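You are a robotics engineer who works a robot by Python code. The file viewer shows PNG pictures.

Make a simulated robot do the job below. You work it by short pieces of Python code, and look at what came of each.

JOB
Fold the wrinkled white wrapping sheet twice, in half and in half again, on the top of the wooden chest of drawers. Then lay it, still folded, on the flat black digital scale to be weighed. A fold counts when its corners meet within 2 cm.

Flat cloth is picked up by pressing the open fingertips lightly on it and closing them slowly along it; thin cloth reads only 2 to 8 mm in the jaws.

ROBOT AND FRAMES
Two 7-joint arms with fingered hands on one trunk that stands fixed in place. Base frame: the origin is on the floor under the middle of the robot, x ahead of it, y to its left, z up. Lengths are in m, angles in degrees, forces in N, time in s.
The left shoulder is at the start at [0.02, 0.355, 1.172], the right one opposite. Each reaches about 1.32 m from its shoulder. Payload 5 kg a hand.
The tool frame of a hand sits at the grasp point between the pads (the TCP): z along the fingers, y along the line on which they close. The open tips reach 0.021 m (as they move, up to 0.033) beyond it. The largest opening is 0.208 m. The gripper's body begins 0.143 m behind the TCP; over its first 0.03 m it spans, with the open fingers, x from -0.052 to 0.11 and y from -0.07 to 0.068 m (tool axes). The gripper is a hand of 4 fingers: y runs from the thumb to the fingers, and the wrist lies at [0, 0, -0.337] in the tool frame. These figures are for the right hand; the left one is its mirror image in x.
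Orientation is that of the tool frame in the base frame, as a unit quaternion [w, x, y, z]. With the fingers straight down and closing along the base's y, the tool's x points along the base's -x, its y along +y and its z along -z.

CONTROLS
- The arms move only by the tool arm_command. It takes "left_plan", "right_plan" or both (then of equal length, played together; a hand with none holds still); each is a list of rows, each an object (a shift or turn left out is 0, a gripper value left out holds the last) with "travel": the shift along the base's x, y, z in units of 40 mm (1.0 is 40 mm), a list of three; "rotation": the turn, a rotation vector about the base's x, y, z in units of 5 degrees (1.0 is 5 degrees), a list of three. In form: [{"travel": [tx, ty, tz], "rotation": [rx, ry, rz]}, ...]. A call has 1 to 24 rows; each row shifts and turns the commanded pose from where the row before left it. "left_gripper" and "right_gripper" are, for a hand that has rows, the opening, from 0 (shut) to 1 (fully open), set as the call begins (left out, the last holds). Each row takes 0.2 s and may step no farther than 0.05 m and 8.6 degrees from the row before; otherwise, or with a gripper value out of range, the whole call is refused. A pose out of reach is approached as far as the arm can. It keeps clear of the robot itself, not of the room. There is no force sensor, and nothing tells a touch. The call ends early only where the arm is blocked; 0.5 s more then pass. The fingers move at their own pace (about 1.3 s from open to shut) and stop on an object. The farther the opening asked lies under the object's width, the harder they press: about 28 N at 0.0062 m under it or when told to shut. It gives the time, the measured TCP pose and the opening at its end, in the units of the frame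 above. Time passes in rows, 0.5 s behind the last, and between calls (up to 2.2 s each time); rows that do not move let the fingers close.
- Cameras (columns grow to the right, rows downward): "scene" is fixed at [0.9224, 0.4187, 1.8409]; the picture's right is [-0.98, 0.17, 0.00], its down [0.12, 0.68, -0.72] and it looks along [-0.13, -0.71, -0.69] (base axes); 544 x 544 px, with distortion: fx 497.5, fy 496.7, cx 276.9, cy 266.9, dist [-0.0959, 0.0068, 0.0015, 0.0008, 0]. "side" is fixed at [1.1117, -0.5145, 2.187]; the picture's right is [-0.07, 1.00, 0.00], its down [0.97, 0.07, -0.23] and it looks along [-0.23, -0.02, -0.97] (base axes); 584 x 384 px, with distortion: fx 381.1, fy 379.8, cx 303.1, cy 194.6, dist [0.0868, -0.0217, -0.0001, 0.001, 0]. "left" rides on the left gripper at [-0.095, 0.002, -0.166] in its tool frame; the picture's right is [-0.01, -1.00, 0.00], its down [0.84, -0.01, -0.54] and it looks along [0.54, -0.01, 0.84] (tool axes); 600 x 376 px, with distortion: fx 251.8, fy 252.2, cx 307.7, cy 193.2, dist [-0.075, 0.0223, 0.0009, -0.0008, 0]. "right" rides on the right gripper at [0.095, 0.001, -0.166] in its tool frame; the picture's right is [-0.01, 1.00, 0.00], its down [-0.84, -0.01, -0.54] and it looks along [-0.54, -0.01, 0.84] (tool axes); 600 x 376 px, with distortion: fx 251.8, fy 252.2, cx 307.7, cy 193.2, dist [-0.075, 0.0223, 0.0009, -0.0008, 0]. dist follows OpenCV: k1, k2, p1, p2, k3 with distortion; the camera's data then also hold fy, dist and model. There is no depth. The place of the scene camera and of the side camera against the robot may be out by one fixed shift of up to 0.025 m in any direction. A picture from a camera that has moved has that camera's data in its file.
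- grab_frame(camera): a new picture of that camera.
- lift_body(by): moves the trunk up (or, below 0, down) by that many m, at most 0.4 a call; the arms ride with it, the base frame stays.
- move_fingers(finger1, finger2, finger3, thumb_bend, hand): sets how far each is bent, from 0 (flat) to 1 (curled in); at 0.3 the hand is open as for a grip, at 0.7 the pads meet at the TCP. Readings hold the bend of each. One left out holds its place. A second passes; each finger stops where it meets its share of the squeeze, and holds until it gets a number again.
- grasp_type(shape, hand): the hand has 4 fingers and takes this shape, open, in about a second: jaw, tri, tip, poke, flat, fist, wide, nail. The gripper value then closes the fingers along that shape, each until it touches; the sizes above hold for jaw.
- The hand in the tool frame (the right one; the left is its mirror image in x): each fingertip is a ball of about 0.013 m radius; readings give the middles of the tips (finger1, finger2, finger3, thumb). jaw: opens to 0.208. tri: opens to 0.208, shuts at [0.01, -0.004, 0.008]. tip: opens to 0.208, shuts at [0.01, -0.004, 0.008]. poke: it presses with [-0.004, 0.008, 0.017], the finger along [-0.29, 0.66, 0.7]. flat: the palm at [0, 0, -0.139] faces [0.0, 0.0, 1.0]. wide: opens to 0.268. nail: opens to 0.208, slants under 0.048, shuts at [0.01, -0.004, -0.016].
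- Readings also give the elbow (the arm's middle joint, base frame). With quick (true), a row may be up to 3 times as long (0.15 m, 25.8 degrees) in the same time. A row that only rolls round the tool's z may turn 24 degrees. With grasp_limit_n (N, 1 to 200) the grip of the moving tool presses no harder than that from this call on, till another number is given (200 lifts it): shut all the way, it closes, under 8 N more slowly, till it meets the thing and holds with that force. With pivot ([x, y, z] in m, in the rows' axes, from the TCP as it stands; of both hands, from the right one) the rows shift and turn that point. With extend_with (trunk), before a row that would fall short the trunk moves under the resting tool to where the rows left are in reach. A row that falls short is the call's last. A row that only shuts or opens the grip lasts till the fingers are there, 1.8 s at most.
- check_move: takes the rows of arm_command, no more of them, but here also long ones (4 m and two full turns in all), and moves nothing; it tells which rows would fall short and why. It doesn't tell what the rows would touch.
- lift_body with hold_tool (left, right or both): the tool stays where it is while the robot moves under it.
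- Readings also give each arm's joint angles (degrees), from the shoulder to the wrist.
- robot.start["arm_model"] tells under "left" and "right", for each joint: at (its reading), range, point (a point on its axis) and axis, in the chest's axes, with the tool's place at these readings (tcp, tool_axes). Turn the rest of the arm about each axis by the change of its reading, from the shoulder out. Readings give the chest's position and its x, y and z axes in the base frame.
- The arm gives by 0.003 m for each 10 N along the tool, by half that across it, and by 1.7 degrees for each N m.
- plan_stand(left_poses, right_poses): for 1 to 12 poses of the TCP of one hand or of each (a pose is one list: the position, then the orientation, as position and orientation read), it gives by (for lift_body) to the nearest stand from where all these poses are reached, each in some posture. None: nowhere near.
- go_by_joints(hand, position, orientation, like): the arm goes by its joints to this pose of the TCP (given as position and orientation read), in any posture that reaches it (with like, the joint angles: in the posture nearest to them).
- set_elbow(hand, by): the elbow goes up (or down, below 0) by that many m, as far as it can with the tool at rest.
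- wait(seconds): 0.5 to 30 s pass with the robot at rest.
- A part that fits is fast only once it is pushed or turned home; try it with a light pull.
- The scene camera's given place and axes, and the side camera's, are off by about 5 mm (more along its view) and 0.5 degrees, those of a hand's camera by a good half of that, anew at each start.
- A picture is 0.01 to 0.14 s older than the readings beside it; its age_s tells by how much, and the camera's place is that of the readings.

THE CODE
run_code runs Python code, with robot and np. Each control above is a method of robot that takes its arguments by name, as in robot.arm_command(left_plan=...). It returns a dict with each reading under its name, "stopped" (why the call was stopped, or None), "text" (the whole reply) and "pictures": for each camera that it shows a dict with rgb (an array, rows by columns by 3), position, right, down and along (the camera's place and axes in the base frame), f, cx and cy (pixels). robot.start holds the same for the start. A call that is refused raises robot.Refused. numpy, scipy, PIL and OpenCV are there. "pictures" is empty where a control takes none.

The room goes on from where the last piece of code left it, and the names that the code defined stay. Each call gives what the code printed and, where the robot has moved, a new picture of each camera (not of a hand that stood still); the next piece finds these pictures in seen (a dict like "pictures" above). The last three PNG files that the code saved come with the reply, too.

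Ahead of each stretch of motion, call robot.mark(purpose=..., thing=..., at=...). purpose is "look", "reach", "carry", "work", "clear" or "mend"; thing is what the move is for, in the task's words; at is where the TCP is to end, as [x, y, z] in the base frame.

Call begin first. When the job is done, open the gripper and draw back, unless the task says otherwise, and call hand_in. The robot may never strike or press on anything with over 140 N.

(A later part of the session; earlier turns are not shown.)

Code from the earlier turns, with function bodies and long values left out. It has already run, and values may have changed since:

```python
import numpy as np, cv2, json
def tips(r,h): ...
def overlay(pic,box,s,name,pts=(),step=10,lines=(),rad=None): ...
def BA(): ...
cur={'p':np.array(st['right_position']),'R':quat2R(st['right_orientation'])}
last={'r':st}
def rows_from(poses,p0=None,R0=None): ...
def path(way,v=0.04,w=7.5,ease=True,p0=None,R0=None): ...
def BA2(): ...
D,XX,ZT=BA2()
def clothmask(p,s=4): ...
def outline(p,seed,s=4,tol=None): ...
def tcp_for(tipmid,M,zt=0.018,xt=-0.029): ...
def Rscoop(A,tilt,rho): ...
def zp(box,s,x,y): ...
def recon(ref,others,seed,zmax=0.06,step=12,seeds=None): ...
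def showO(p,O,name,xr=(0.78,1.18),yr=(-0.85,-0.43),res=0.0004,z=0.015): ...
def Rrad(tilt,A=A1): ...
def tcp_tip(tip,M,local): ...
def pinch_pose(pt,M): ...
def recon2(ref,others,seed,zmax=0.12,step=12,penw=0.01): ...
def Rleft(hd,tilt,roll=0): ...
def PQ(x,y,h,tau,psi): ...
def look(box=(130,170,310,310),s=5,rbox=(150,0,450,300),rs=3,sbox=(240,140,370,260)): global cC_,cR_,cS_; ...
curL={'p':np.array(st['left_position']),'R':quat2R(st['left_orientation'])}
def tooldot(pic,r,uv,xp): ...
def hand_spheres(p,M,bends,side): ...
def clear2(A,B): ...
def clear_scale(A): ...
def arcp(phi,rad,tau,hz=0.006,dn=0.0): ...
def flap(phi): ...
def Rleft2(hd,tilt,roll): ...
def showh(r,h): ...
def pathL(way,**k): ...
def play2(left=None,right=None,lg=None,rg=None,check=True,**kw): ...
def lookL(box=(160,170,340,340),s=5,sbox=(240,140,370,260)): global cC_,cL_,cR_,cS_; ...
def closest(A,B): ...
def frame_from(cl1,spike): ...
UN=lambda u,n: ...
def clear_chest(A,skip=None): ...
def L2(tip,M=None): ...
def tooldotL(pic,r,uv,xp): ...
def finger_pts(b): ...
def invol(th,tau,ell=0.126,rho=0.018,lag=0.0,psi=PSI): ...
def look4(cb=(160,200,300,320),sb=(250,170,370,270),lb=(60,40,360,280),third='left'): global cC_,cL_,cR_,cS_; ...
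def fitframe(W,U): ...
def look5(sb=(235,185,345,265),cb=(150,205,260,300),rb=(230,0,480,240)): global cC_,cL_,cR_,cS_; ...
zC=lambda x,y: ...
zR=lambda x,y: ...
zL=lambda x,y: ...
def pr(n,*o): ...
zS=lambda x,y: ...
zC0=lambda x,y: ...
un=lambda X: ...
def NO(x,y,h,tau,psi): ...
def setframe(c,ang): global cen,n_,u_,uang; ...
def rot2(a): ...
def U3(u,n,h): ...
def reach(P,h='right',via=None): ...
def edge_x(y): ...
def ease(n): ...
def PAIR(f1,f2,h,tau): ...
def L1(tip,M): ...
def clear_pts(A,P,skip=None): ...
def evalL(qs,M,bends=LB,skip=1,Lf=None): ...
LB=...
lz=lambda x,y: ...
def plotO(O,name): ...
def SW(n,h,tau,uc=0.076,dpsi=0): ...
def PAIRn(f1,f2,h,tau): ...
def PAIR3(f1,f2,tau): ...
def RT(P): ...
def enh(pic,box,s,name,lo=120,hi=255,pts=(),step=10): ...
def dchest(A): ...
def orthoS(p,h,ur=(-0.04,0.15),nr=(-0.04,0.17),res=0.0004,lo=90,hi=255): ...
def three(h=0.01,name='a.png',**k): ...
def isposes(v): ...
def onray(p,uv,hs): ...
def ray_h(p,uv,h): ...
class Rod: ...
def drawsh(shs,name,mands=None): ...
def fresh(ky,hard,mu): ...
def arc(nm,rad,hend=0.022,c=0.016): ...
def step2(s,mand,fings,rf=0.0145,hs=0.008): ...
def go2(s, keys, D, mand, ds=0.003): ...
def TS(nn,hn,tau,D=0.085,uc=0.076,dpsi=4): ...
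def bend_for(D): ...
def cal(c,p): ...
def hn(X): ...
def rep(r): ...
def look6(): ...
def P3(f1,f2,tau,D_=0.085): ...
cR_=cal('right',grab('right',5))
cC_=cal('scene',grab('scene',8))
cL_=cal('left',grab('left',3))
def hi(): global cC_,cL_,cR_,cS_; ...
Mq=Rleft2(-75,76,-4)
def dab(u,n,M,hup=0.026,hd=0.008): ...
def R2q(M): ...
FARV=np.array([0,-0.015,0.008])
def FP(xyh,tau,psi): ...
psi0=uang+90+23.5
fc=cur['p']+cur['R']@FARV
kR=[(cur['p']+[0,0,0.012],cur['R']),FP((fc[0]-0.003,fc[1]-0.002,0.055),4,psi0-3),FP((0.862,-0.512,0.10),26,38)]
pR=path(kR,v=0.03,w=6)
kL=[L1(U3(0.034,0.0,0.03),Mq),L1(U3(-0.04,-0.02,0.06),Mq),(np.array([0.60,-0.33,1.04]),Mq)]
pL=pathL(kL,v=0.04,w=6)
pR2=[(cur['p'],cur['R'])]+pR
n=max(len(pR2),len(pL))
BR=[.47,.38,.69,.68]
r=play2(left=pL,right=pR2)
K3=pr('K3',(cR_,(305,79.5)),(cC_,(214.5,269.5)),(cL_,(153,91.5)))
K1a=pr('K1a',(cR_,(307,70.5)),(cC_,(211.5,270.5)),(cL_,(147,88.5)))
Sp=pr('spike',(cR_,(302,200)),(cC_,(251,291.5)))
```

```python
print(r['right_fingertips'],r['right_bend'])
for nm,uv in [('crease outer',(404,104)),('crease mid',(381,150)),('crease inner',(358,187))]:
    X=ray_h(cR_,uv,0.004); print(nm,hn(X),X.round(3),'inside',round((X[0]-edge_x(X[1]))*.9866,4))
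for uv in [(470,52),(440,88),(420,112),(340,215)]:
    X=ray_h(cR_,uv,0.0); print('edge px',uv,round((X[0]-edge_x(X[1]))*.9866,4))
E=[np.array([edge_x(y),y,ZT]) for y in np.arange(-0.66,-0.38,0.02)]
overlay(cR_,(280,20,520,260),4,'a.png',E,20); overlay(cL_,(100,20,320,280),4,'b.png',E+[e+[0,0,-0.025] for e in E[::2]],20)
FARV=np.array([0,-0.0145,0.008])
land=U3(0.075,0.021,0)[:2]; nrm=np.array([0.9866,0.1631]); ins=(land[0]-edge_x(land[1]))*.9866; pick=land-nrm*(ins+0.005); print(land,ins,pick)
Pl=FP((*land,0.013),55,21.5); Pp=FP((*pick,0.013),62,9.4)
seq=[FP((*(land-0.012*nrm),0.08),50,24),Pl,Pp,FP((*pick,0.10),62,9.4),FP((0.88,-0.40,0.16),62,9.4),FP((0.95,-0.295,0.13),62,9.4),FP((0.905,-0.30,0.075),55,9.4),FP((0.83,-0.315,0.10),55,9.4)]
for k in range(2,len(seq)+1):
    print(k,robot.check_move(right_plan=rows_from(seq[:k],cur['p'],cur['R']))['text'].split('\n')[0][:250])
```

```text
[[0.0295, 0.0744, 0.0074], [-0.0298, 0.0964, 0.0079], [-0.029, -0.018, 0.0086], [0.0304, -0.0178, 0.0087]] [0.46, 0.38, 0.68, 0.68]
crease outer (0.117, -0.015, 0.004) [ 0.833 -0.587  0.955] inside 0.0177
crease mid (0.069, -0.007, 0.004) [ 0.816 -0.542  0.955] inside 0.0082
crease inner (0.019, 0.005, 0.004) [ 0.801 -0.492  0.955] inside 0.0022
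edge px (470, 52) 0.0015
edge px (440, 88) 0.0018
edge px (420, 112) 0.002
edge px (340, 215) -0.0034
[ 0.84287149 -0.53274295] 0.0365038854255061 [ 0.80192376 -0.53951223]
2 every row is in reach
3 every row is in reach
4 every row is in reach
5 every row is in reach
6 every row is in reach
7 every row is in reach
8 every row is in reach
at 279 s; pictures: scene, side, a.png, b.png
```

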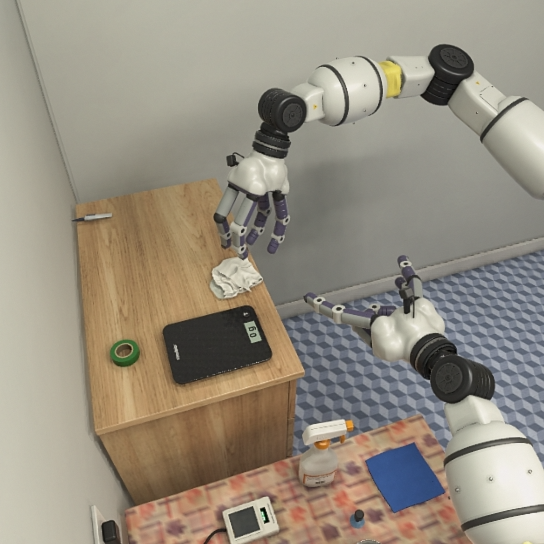

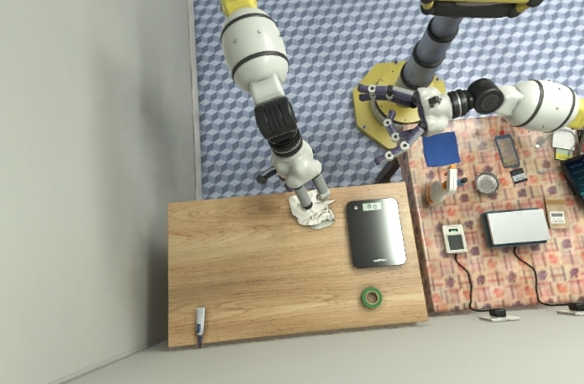

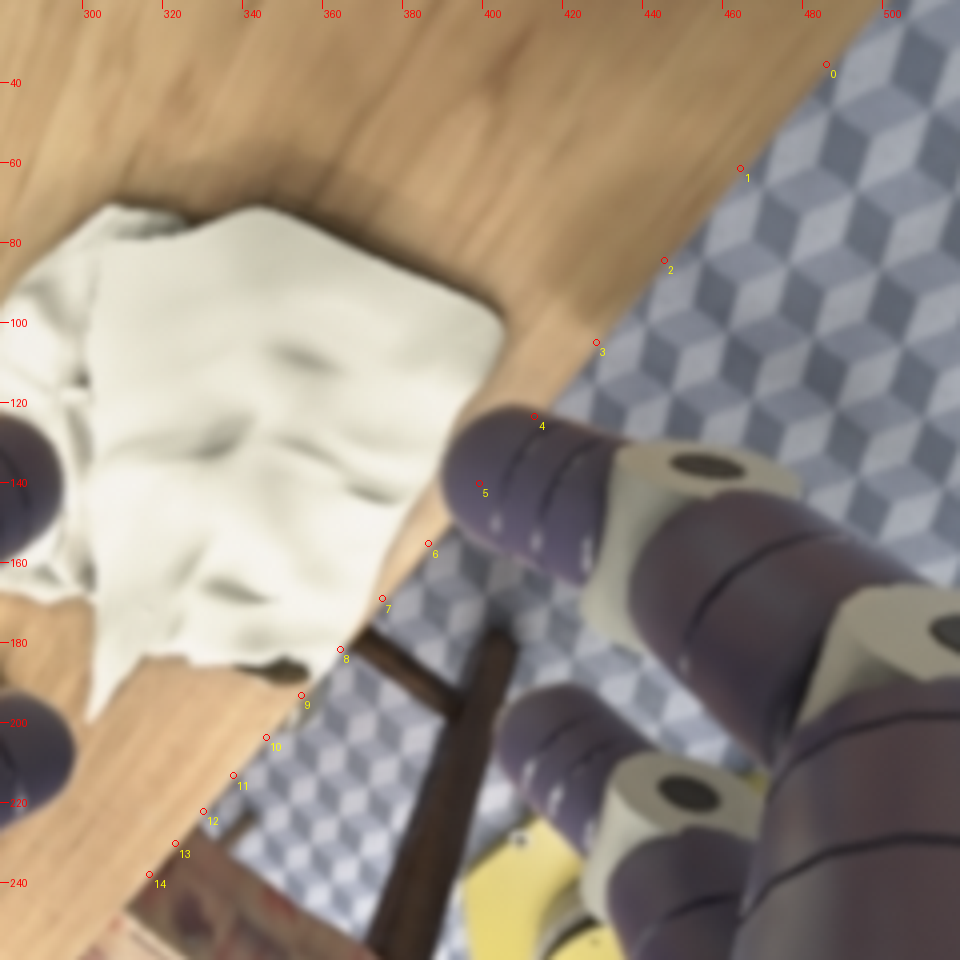

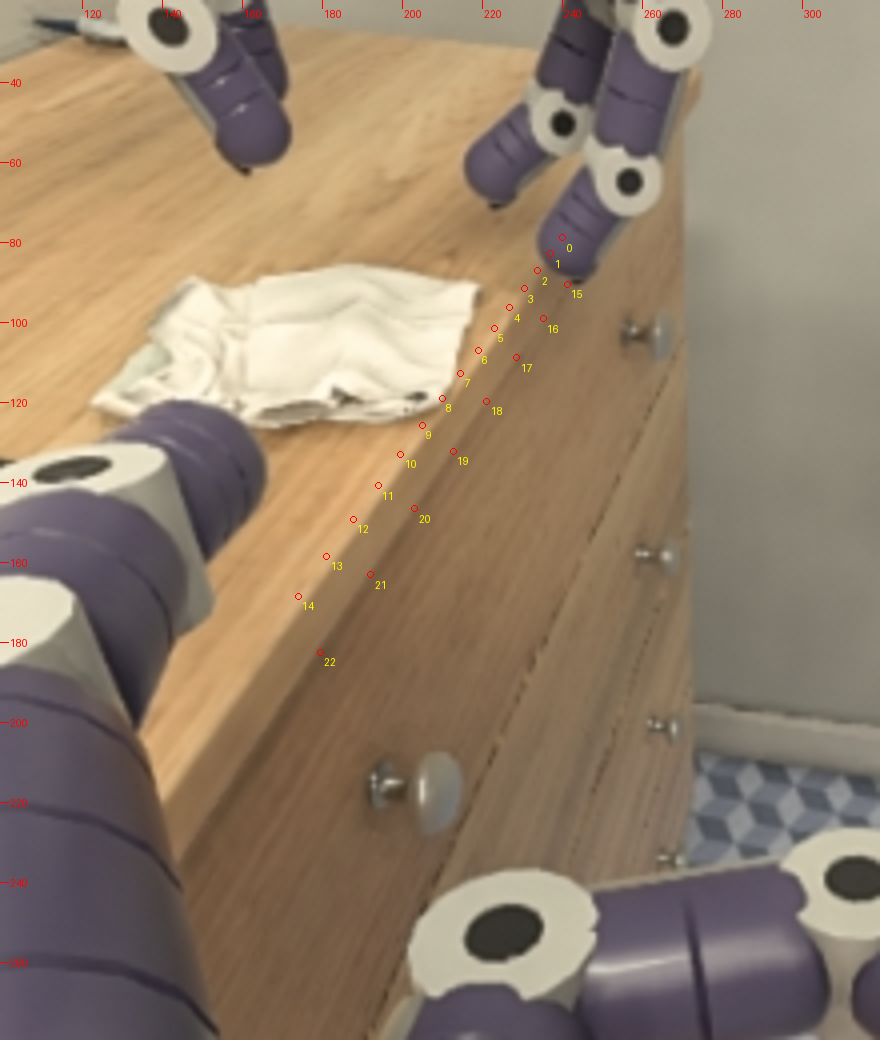

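```python
FARV=np.array([0,-0.018,0.0085])
land=U3(0.078,0.0225,0)[:2]; ins=(land[0]-edge_x(land[1]))*.9866; pick=land-nrm*(ins+0.004); print(land,ins,pick)
BR=[.46,.38,.68,.68]
appr=path([FP((*(land-0.008*nrm),0.07),44,22),FP((*(land-0.002*nrm),0.035),48,18),FP((*land,0.022),48,18)],v=0.03,w=6)
appr+=[FP((*land,0.016),48,18),FP((*land,0.013),48,18)]
drag=path([FP((*pick,0.013),60,9.4)],v=0.008,w=3,p0=appr[-1][0],R0=appr[-1][1])
pL=pathL([(np.array([0.585,-0.2,1.10]),Mq),(np.array([0.57,-0.02,1.15]),Mq)],v=0.04,w=6)
PK=np.array([U3(u,n,0.006) for u in np.arange(0.02,0.125,0.01) for n in np.arange(0.0,0.1,0.01)]+[U3(u,0.005-(u-0.019)*0.204,0.005) for u in np.arange(0.02,0.125,0.01)])
for i,P in enumerate(appr+drag):
    A=hand_spheres(*P,BR,'right'); d=dchest(A); m=A[2]<2
    B=hand_spheres(*pL[min(i,len(pL)-1)],[.3]*4,'left')
    print(i,'lower-chest',round(d[m].min(),3),'lower-packet',round(clear_pts((A[0][m],A[1][m],A[2][m]),PK),3),'upper',round(d[(A[2]==2)|(A[2]==3)].min(),4),'body',round(d[A[2]>3].min(),3),'L',round(clear2(A,B),3),round(dchest(B).min(),3))
n=max(len(appr),len(pL)); print(len(appr),len(pL),len(drag))
print(robot.check_move(right_plan=rows_from((appr+drag)[:24],cur['p'],cur['R']))['text'][:100]); print(robot.check_move(left_plan=rows_from(pL,curL['p'],curL['R']))['text'][:300])
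```

```text
[ 0.84565429 -0.53461538] 0.0389440345790026 [ 0.80328571 -0.54161955]
0 lower-chest 0.045 lower-packet 0.044 upper 0.0883 body 0.196 L 0.205 0.068
1 lower-chest 0.039 lower-packet 0.043 upper 0.0847 body 0.19 L 0.236 0.081
2 lower-chest 0.031 lower-packet 0.039 upper 0.0772 body 0.181 L 0.271 0.093
3 lower-chest 0.021 lower-packet 0.034 upper 0.0666 body 0.169 L 0.307 0.104
4 lower-chest 0.015 lower-packet 0.031 upper 0.0526 body 0.155 L 0.343 0.114
5 lower-chest 0.008 lower-packet 0.039 upper 0.0235 body 0.129 L 0.373 0.124
6 lower-chest 0.006 lower-packet 0.049 upper 0.0095 body 0.118 L 0.409 0.133
7 lower-chest 0.006 lower-packet 0.054 upper 0.0035 body 0.115 L 0.446 0.141
8 lower-chest 0.006 lower-packet 0.057 upper 0.0005 body 0.113 L 0.482 0.149
9 lower-chest 0.009 lower-packet 0.059 upper 0.0004 body 0.116 L 0.497 0.152
10 lower-chest 0.014 lower-packet 0.064 upper 0.0004 body 0.12 L 0.49 0.152
11 lower-chest 0.02 lower-packet 0.068 upper 0.0004 body 0.125 L 0.485 0.152
12 lower-chest 0.025 lower-packet 0.073 upper 0.0004 body 0.131 L 0.479 0.152
13 lower-chest 0.03 lower-packet 0.077 upper 0.0004 body 0.137 L 0.474 0.152
14 lower-chest 0.036 lower-packet 0.082 upper 0.0004 body 0.143 L 0.468 0.152
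15 lower-chest 0.038 lower-packet 0.084 upper 0.0011 body 0.147 L 0.466 0.152
9 10 7
every row is in reach
right fingertips at the last pose, as now bent (base frame): [[0.762, -0.578, 
every row is in reach
left fingertips at the last pose, as now bent (base frame): [[0.689, -0.003, 1.168], [0.516, 0.042, 1.141], [0.457, -0.054, 1.128], [0.456, -0.068, 1.185]]
at 279 s; pictures: scene, side
```

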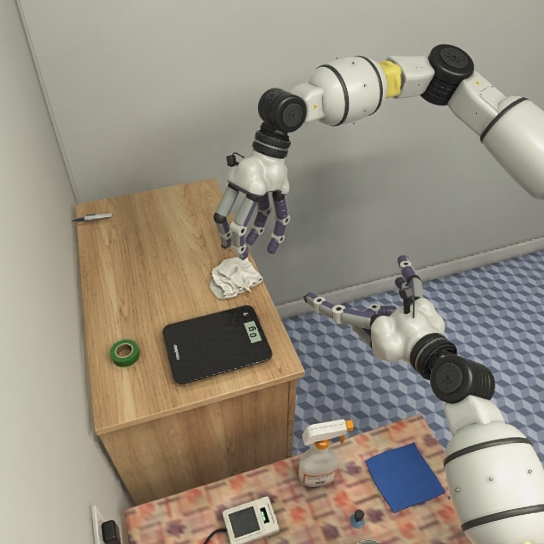

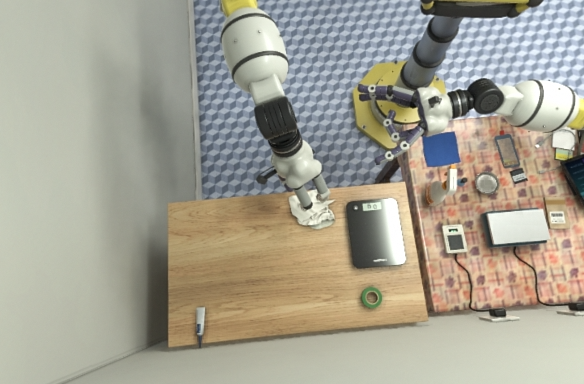

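```python
B=hand_spheres(curL['p'],curL['R'],LB,'left'); print(min(clear2(hand_spheres(*P,BR,'right'),B) for P in appr+drag))
robot.mark(purpose='reach',thing='folded white wrapping sheet',at=appr[-1][0].tolist())
r=play2(right=appr); rep(r)
def look7():
    hi(); overlay(cC_,(195,225,305,325),9,'a.png',(),10); overlay(cL_,(90,10,320,200),4,'b.png',(),25); overlay(cR_,(150,30,450,290),3,'c.png',(),20)
look7()
```

```text
0.1510768412175856
right t 281.6 stopped None p [0.8272, -0.5388, 0.9549] err mm [-1.   1.5 -1.6] rot err [0.3 0.1 0.3] gap 0.0774
  joints [-48.6, 108.6, 41.6, 109.3, -99.6, 32.2, 25.0] elbow [0.1779, -0.8288, 1.2769] bend [0.46, 0.38, 0.68, 0.68]
  tips [[0.7943, -0.5804, 0.8945], [0.762, -0.5285, 0.8782], [0.8359, -0.5054, 0.9633], [0.8542, -0.5619, 0.9621]]
R [(0.093, -0.045, -0.057), (0.032, -0.047, -0.073), (0.048, 0.028, 0.012), (0.106, 0.016, 0.011)] L (-0.177, 0.02, 0.106)
at 282 s; pictures: scene, right, side, a.png, b.png, c.png
```

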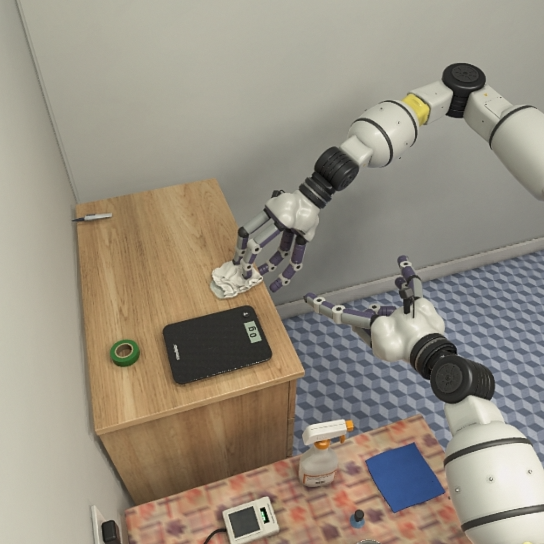

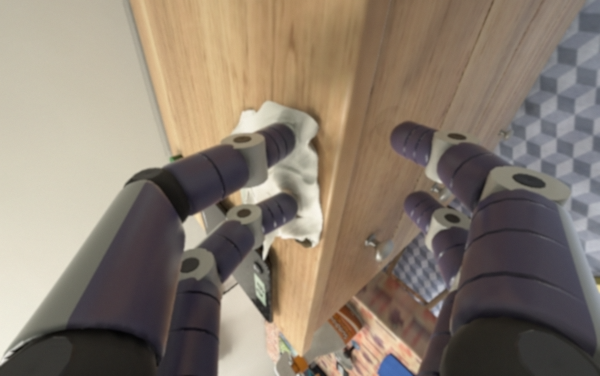

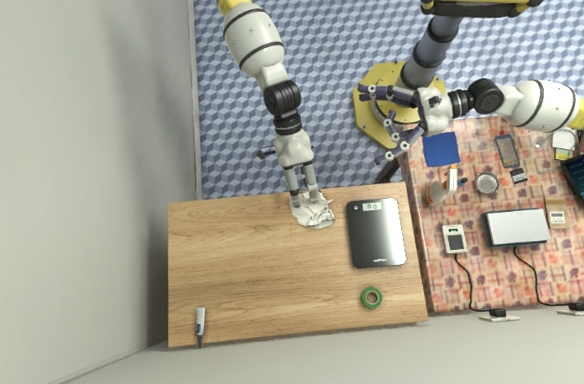

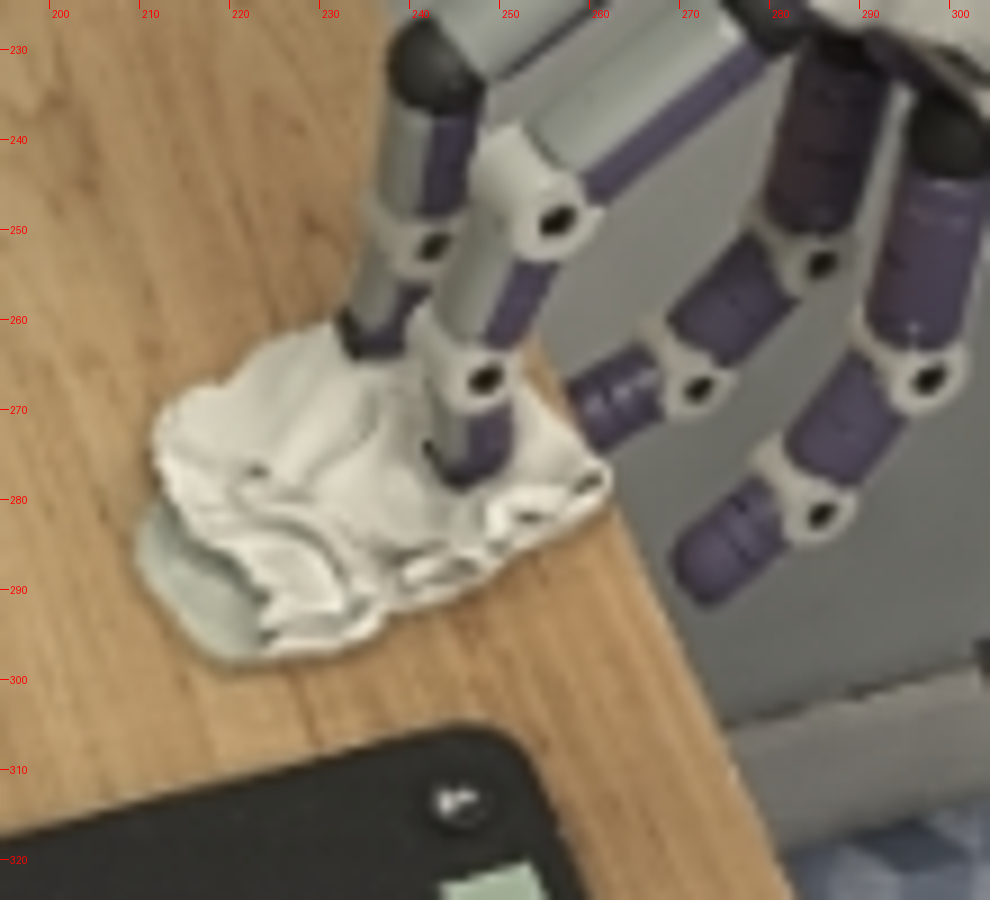

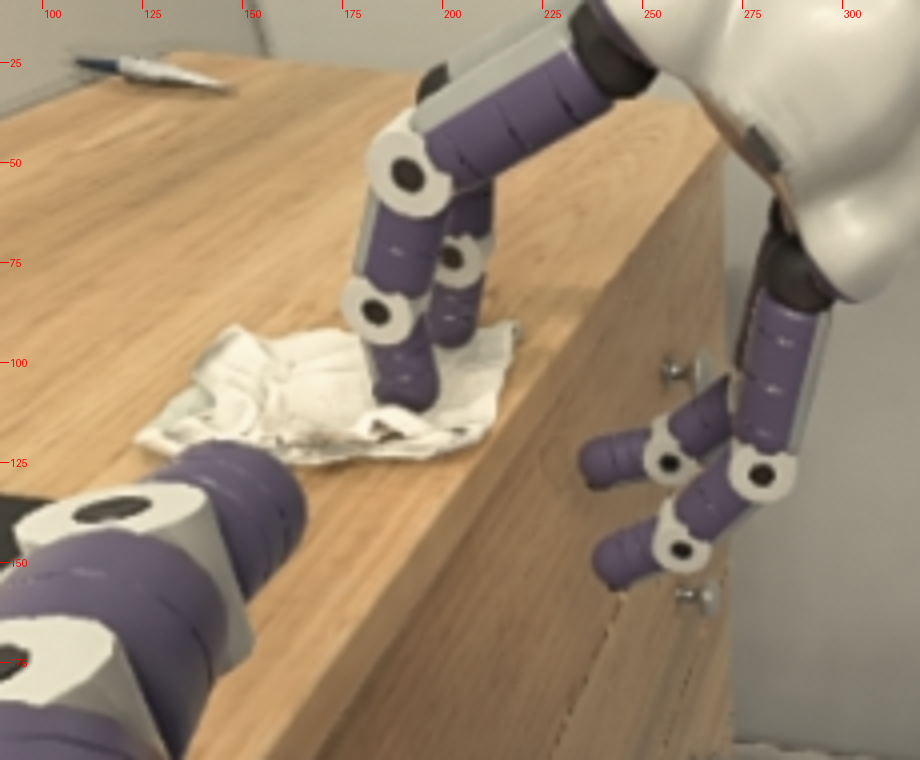

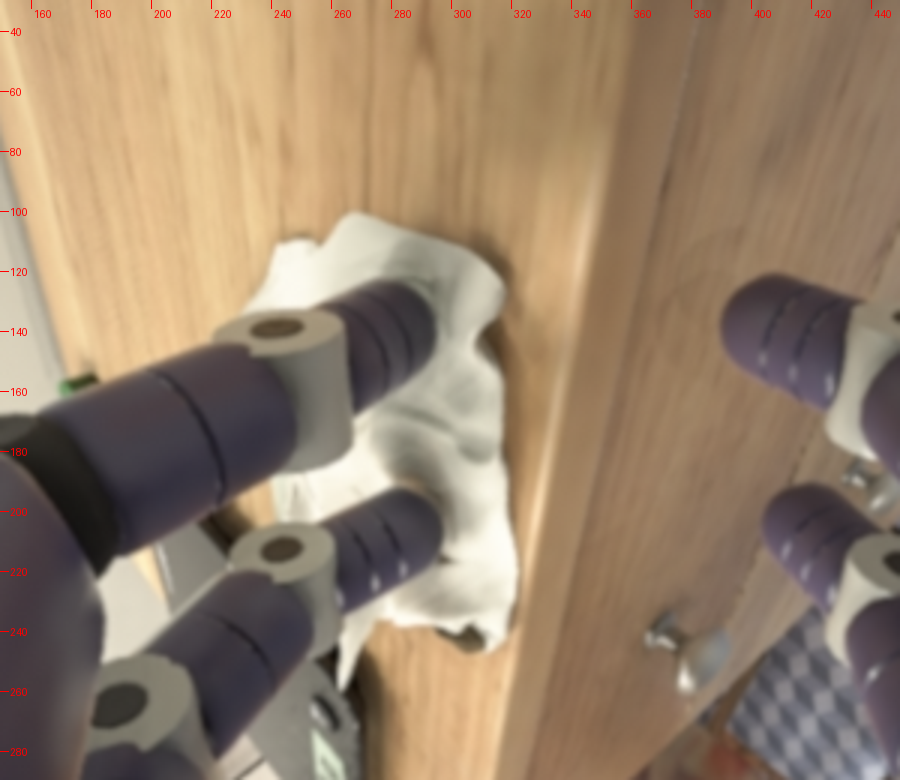

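```python
P0=FP((*land,0.011),48,18)
drag=[P0]+path([FP((*pick,0.011),60,9.4)],v=0.008,w=3,p0=P0[0],R0=P0[1])
robot.mark(purpose='reach',thing='folded white wrapping sheet',at=drag[-1][0].tolist())
r=play2(right=drag[:4]); rep(r); look7()
```

```text
right t 282.9 stopped None p [0.8113, -0.5423, 0.9524] err mm [ 0.2 -0.3 -0.6] rot err [ 0.  -0.2  0. ] gap 0.0783
  joints [-49.6, 104.0, 42.0, 115.5, -118.6, 31.5, 41.7] elbow [0.153, -0.8448, 1.2469] bend [0.46, 0.38, 0.67, 0.68]
  tips [[0.7813, -0.5807, 0.8885], [0.7542, -0.5266, 0.8703], [0.8228, -0.5088, 0.963], [0.8369, -0.5671, 0.9619]]
R [(0.086, -0.056, -0.063), (0.026, -0.053, -0.081), (0.044, 0.015, 0.012), (0.102, -0.001, 0.011)] L (-0.177, 0.02, 0.106)
at 283 s; pictures: scene, right, side, a.png, b.png, c.png
```

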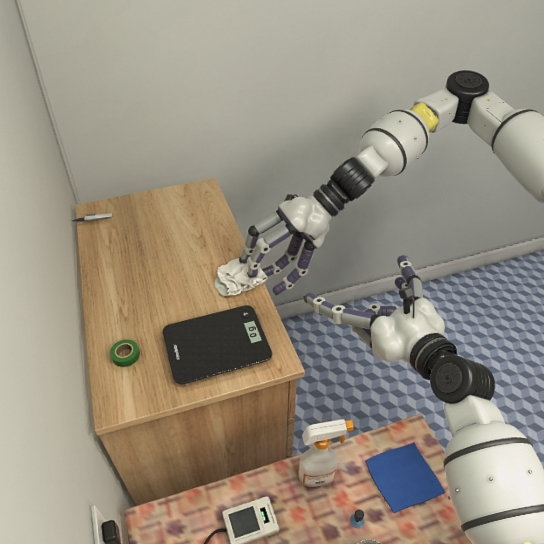

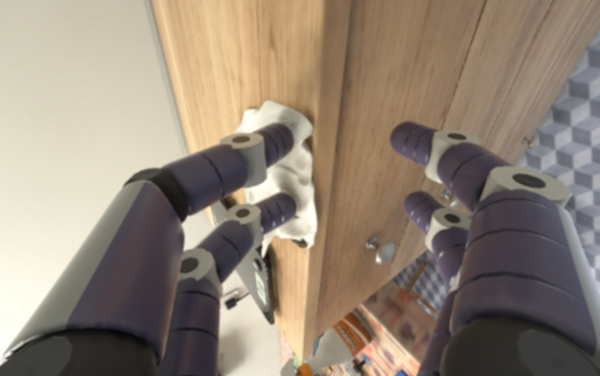

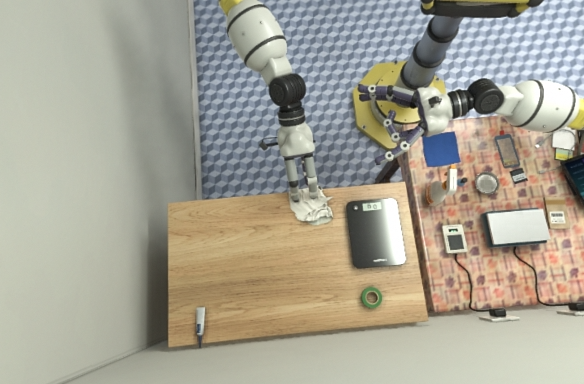

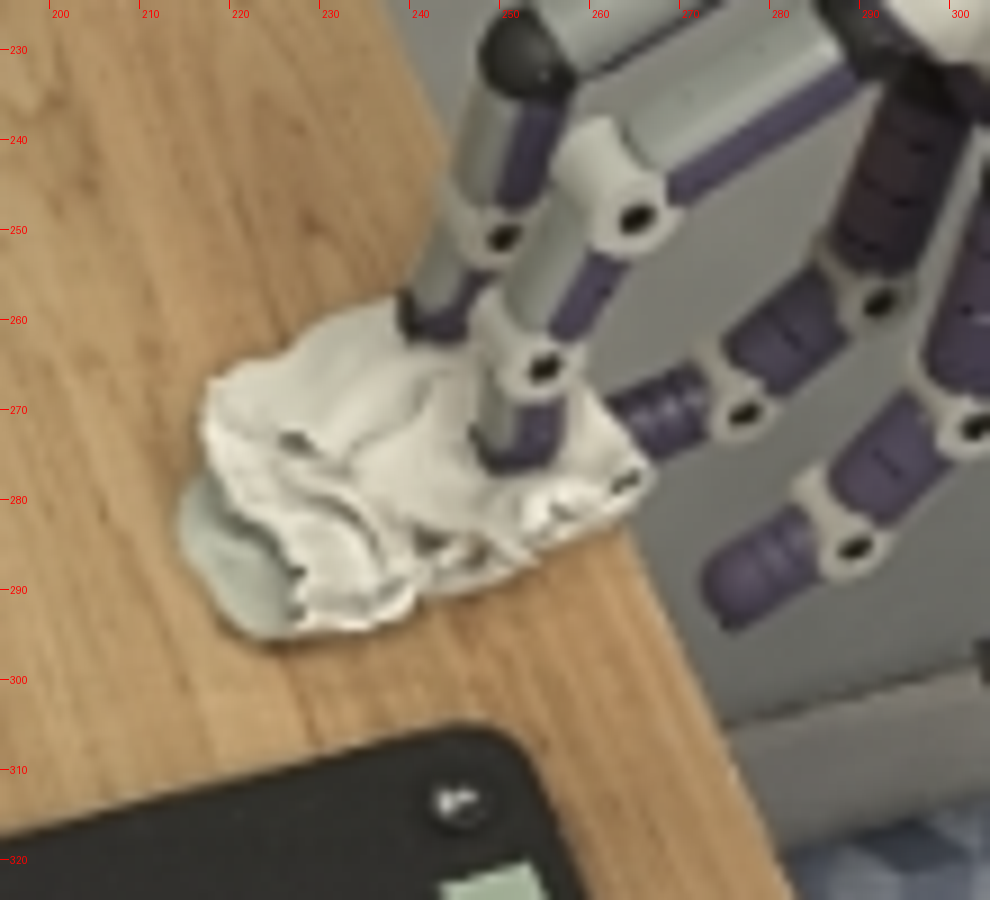

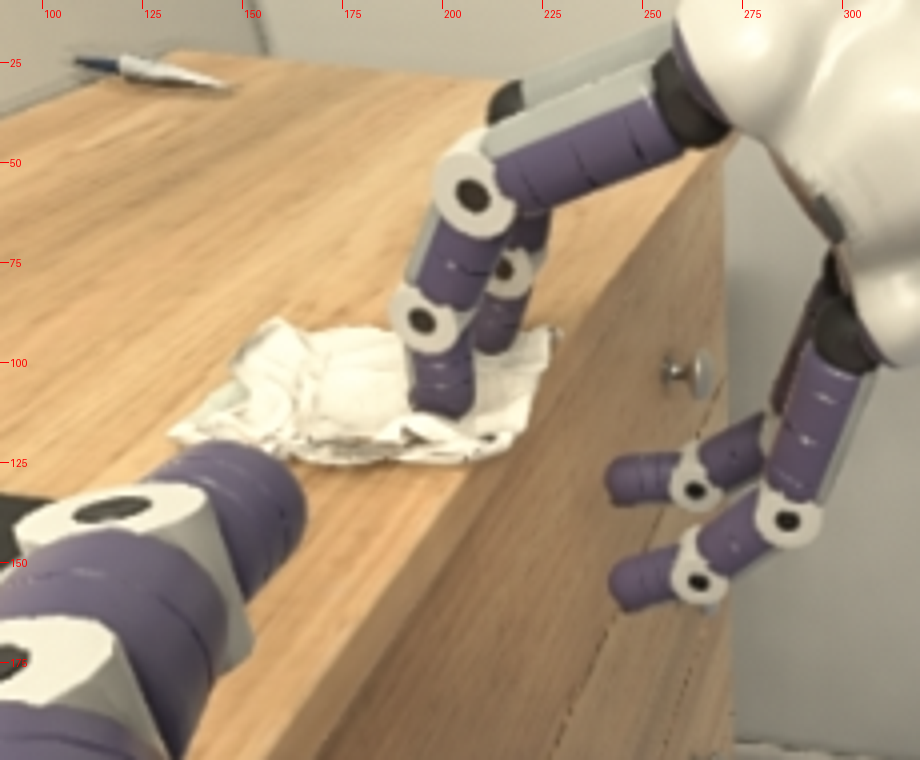

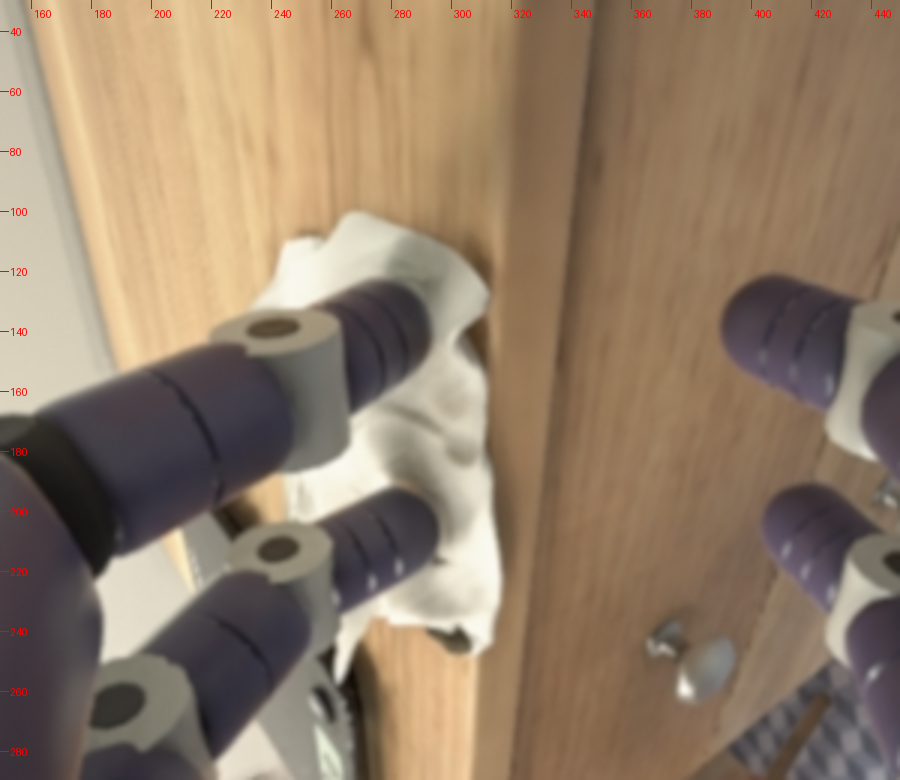

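```python
r=play2(right=drag[4:]); rep(r); print([round((t[0]-edge_x(t[1]))*.9866,4) for t in tips(r,'right')], r['right_fingertips']); look7()
```

```text
right t 284.2 stopped None p [0.7862, -0.5449, 0.9513] err mm [-0.9 -0.6  0.4] rot err [-0.1  0.2  0.1] gap 0.0783
  joints [-50.4, 99.2, 40.7, 122.6, -142.1, 33.4, 62.5] elbow [0.1187, -0.8536, 1.2163] bend [0.46, 0.38, 0.68, 0.68]
  tips [[0.7605, -0.5792, 0.8833], [0.7402, -0.5225, 0.8639], [0.7984, -0.5138, 0.9627], [0.8078, -0.5721, 0.9624]]
R [(0.075, -0.074, -0.068), (0.016, -0.063, -0.087), (0.037, -0.008, 0.011), (0.092, -0.029, 0.011)] L (-0.178, 0.02, 0.106)
[np.float64(-0.0524), np.float64(-0.0631), np.float64(-0.0043), np.float64(-0.0045)] [[0.0295, 0.0744, 0.0074], [-0.0298, 0.0964, 0.0079], [-0.0286, -0.0185, 0.0091], [0.0304, -0.018, 0.009]]
at 284 s; pictures: scene, right, side, a.png, b.png, c.png
```

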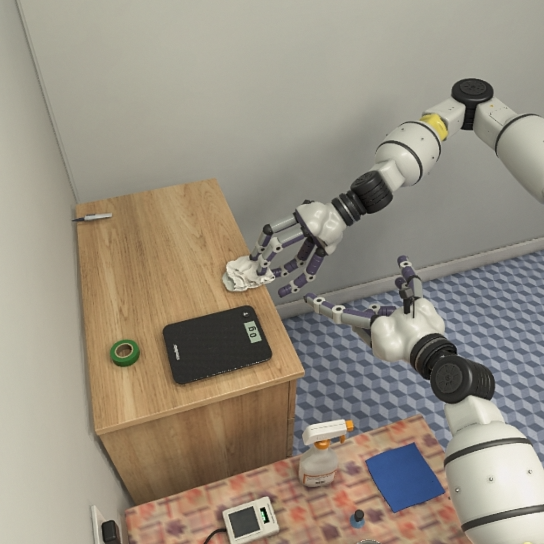

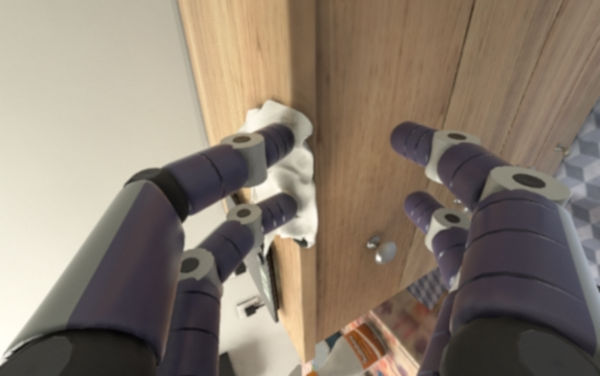

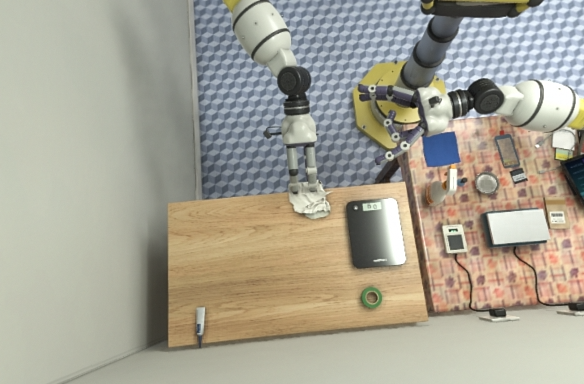

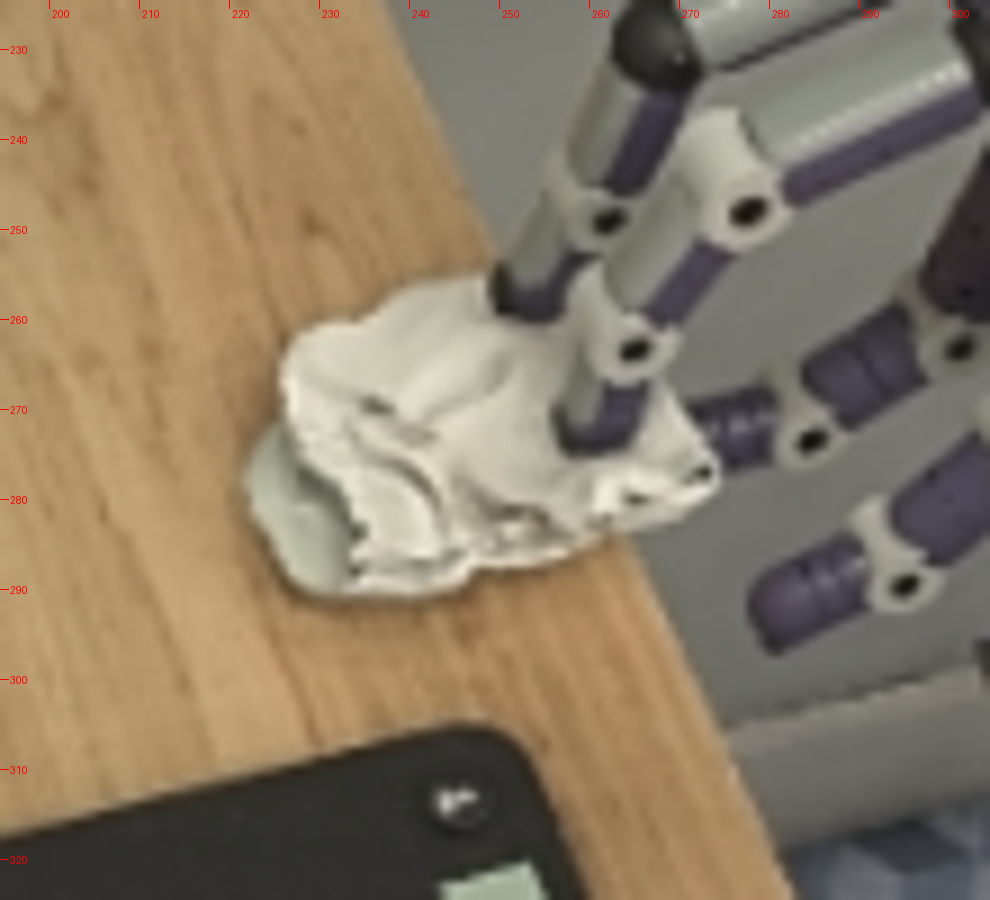

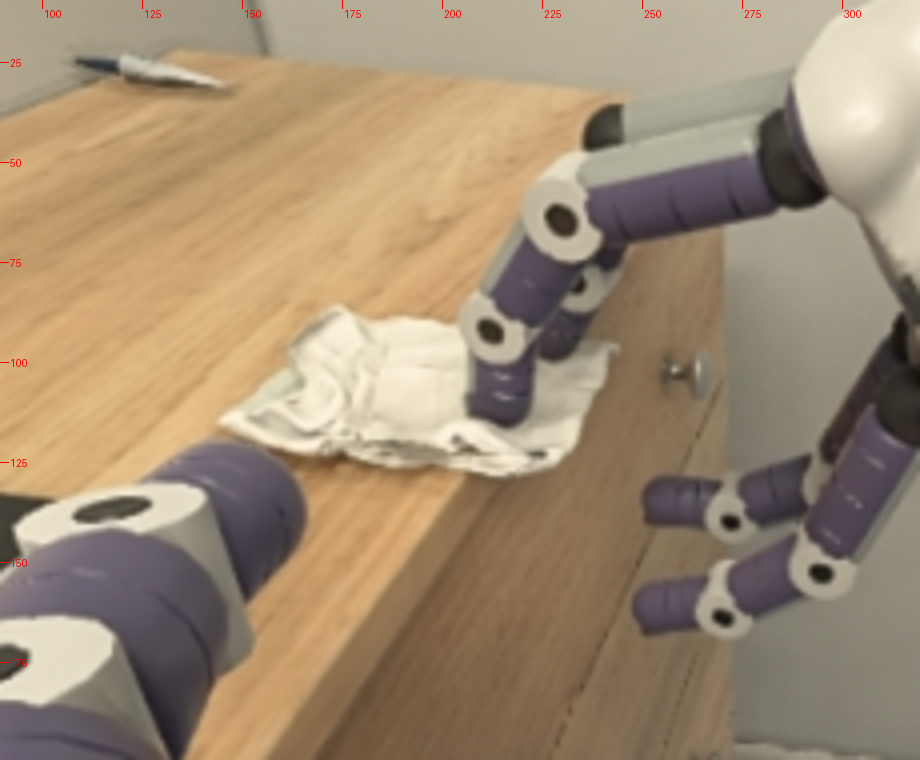

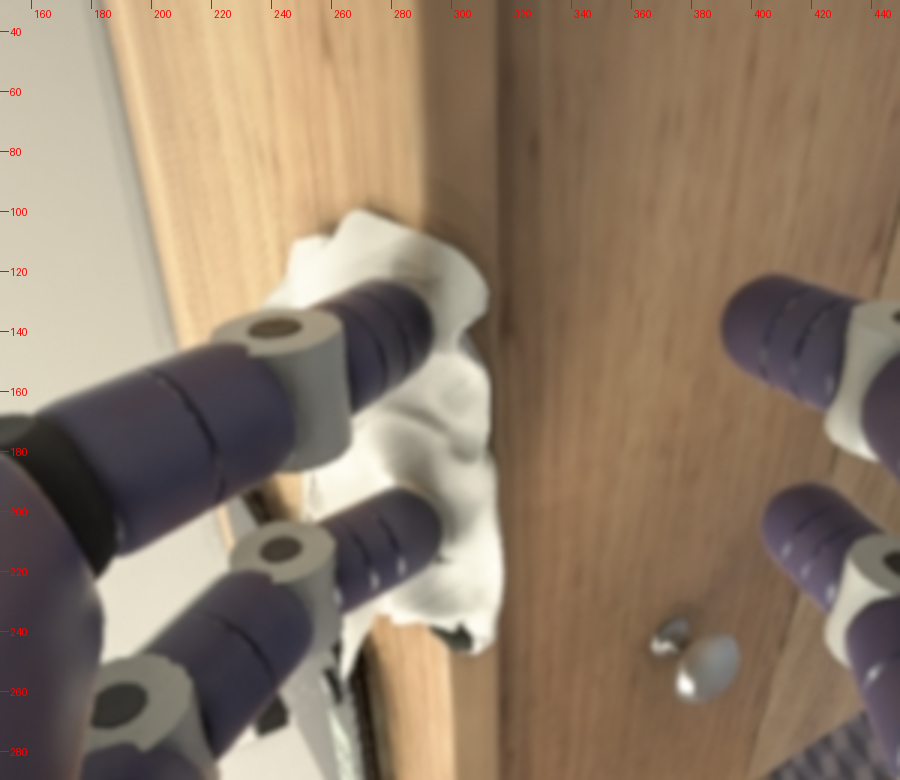

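```python
robot.mark(purpose='reach',thing='folded white wrapping sheet',at=cur['p'].tolist())
r=robot.move_fingers(finger1=0.78,finger2=0.78,hand='right'); last['r']=r; print(r['time'],r['right_bend'],r['right_fingertips'])
for i in range(5):
    b0=r['right_bend']
    if min(b0[:2])>0.69 and i>0 and max(abs(np.array(b0)-np.array(bprev)))<0.015: break
    bprev=b0; r=robot.wait(seconds=1.0 if min(b0[:2])<0.62 else 0.5); last['r']=r; print(r['time'],r['right_bend'],r['right_fingertips'],r['right_finger_gap'])
rep(r); print(r['right_position']); look7()
```

```text
285.5 [0.58, 0.5, 0.68, 0.68] [[0.0287, 0.0438, 0.0062], [-0.029, 0.0653, 0.0091], [-0.0286, -0.0185, 0.0091], [0.0298, -0.0194, 0.0094]]
286.5 [0.69, 0.61, 0.68, 0.68] [[0.0295, 0.0208, -0.0002], [-0.0289, 0.0382, 0.0074], [-0.0286, -0.0185, 0.0091], [0.0298, -0.0194, 0.0094]] 0.0242
287.5 [0.73, 0.71, 0.67, 0.68] [[0.0288, 0.0065, -0.0017], [-0.0286, 0.0135, -0.0014], [-0.0286, -0.0185, 0.0091], [0.0302, -0.0197, 0.009]] 0.0146
288.1 [0.74, 0.74, 0.67, 0.68] [[0.0292, 0.0039, -0.0036], [-0.0289, 0.0057, -0.0024], [-0.0292, -0.0196, 0.009], [0.0295, -0.0209, 0.009]] 0.0128
288.7 [0.75, 0.75, 0.66, 0.67] [[0.0297, 0.0011, -0.0035], [-0.0287, 0.0014, -0.0043], [-0.0284, -0.0218, 0.0086], [0.0301, -0.0217, 0.0098]] 0.012
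R [(0.085, -0.047, 0.002), (0.03, -0.028, 0.002), (0.038, -0.007, 0.016), (0.093, -0.026, 0.015)] L (-0.179, 0.022, 0.105)
[0.787, -0.5451, 0.9525]
at 289 s; pictures: scene, right, side, a.png, b.png, c.png
```

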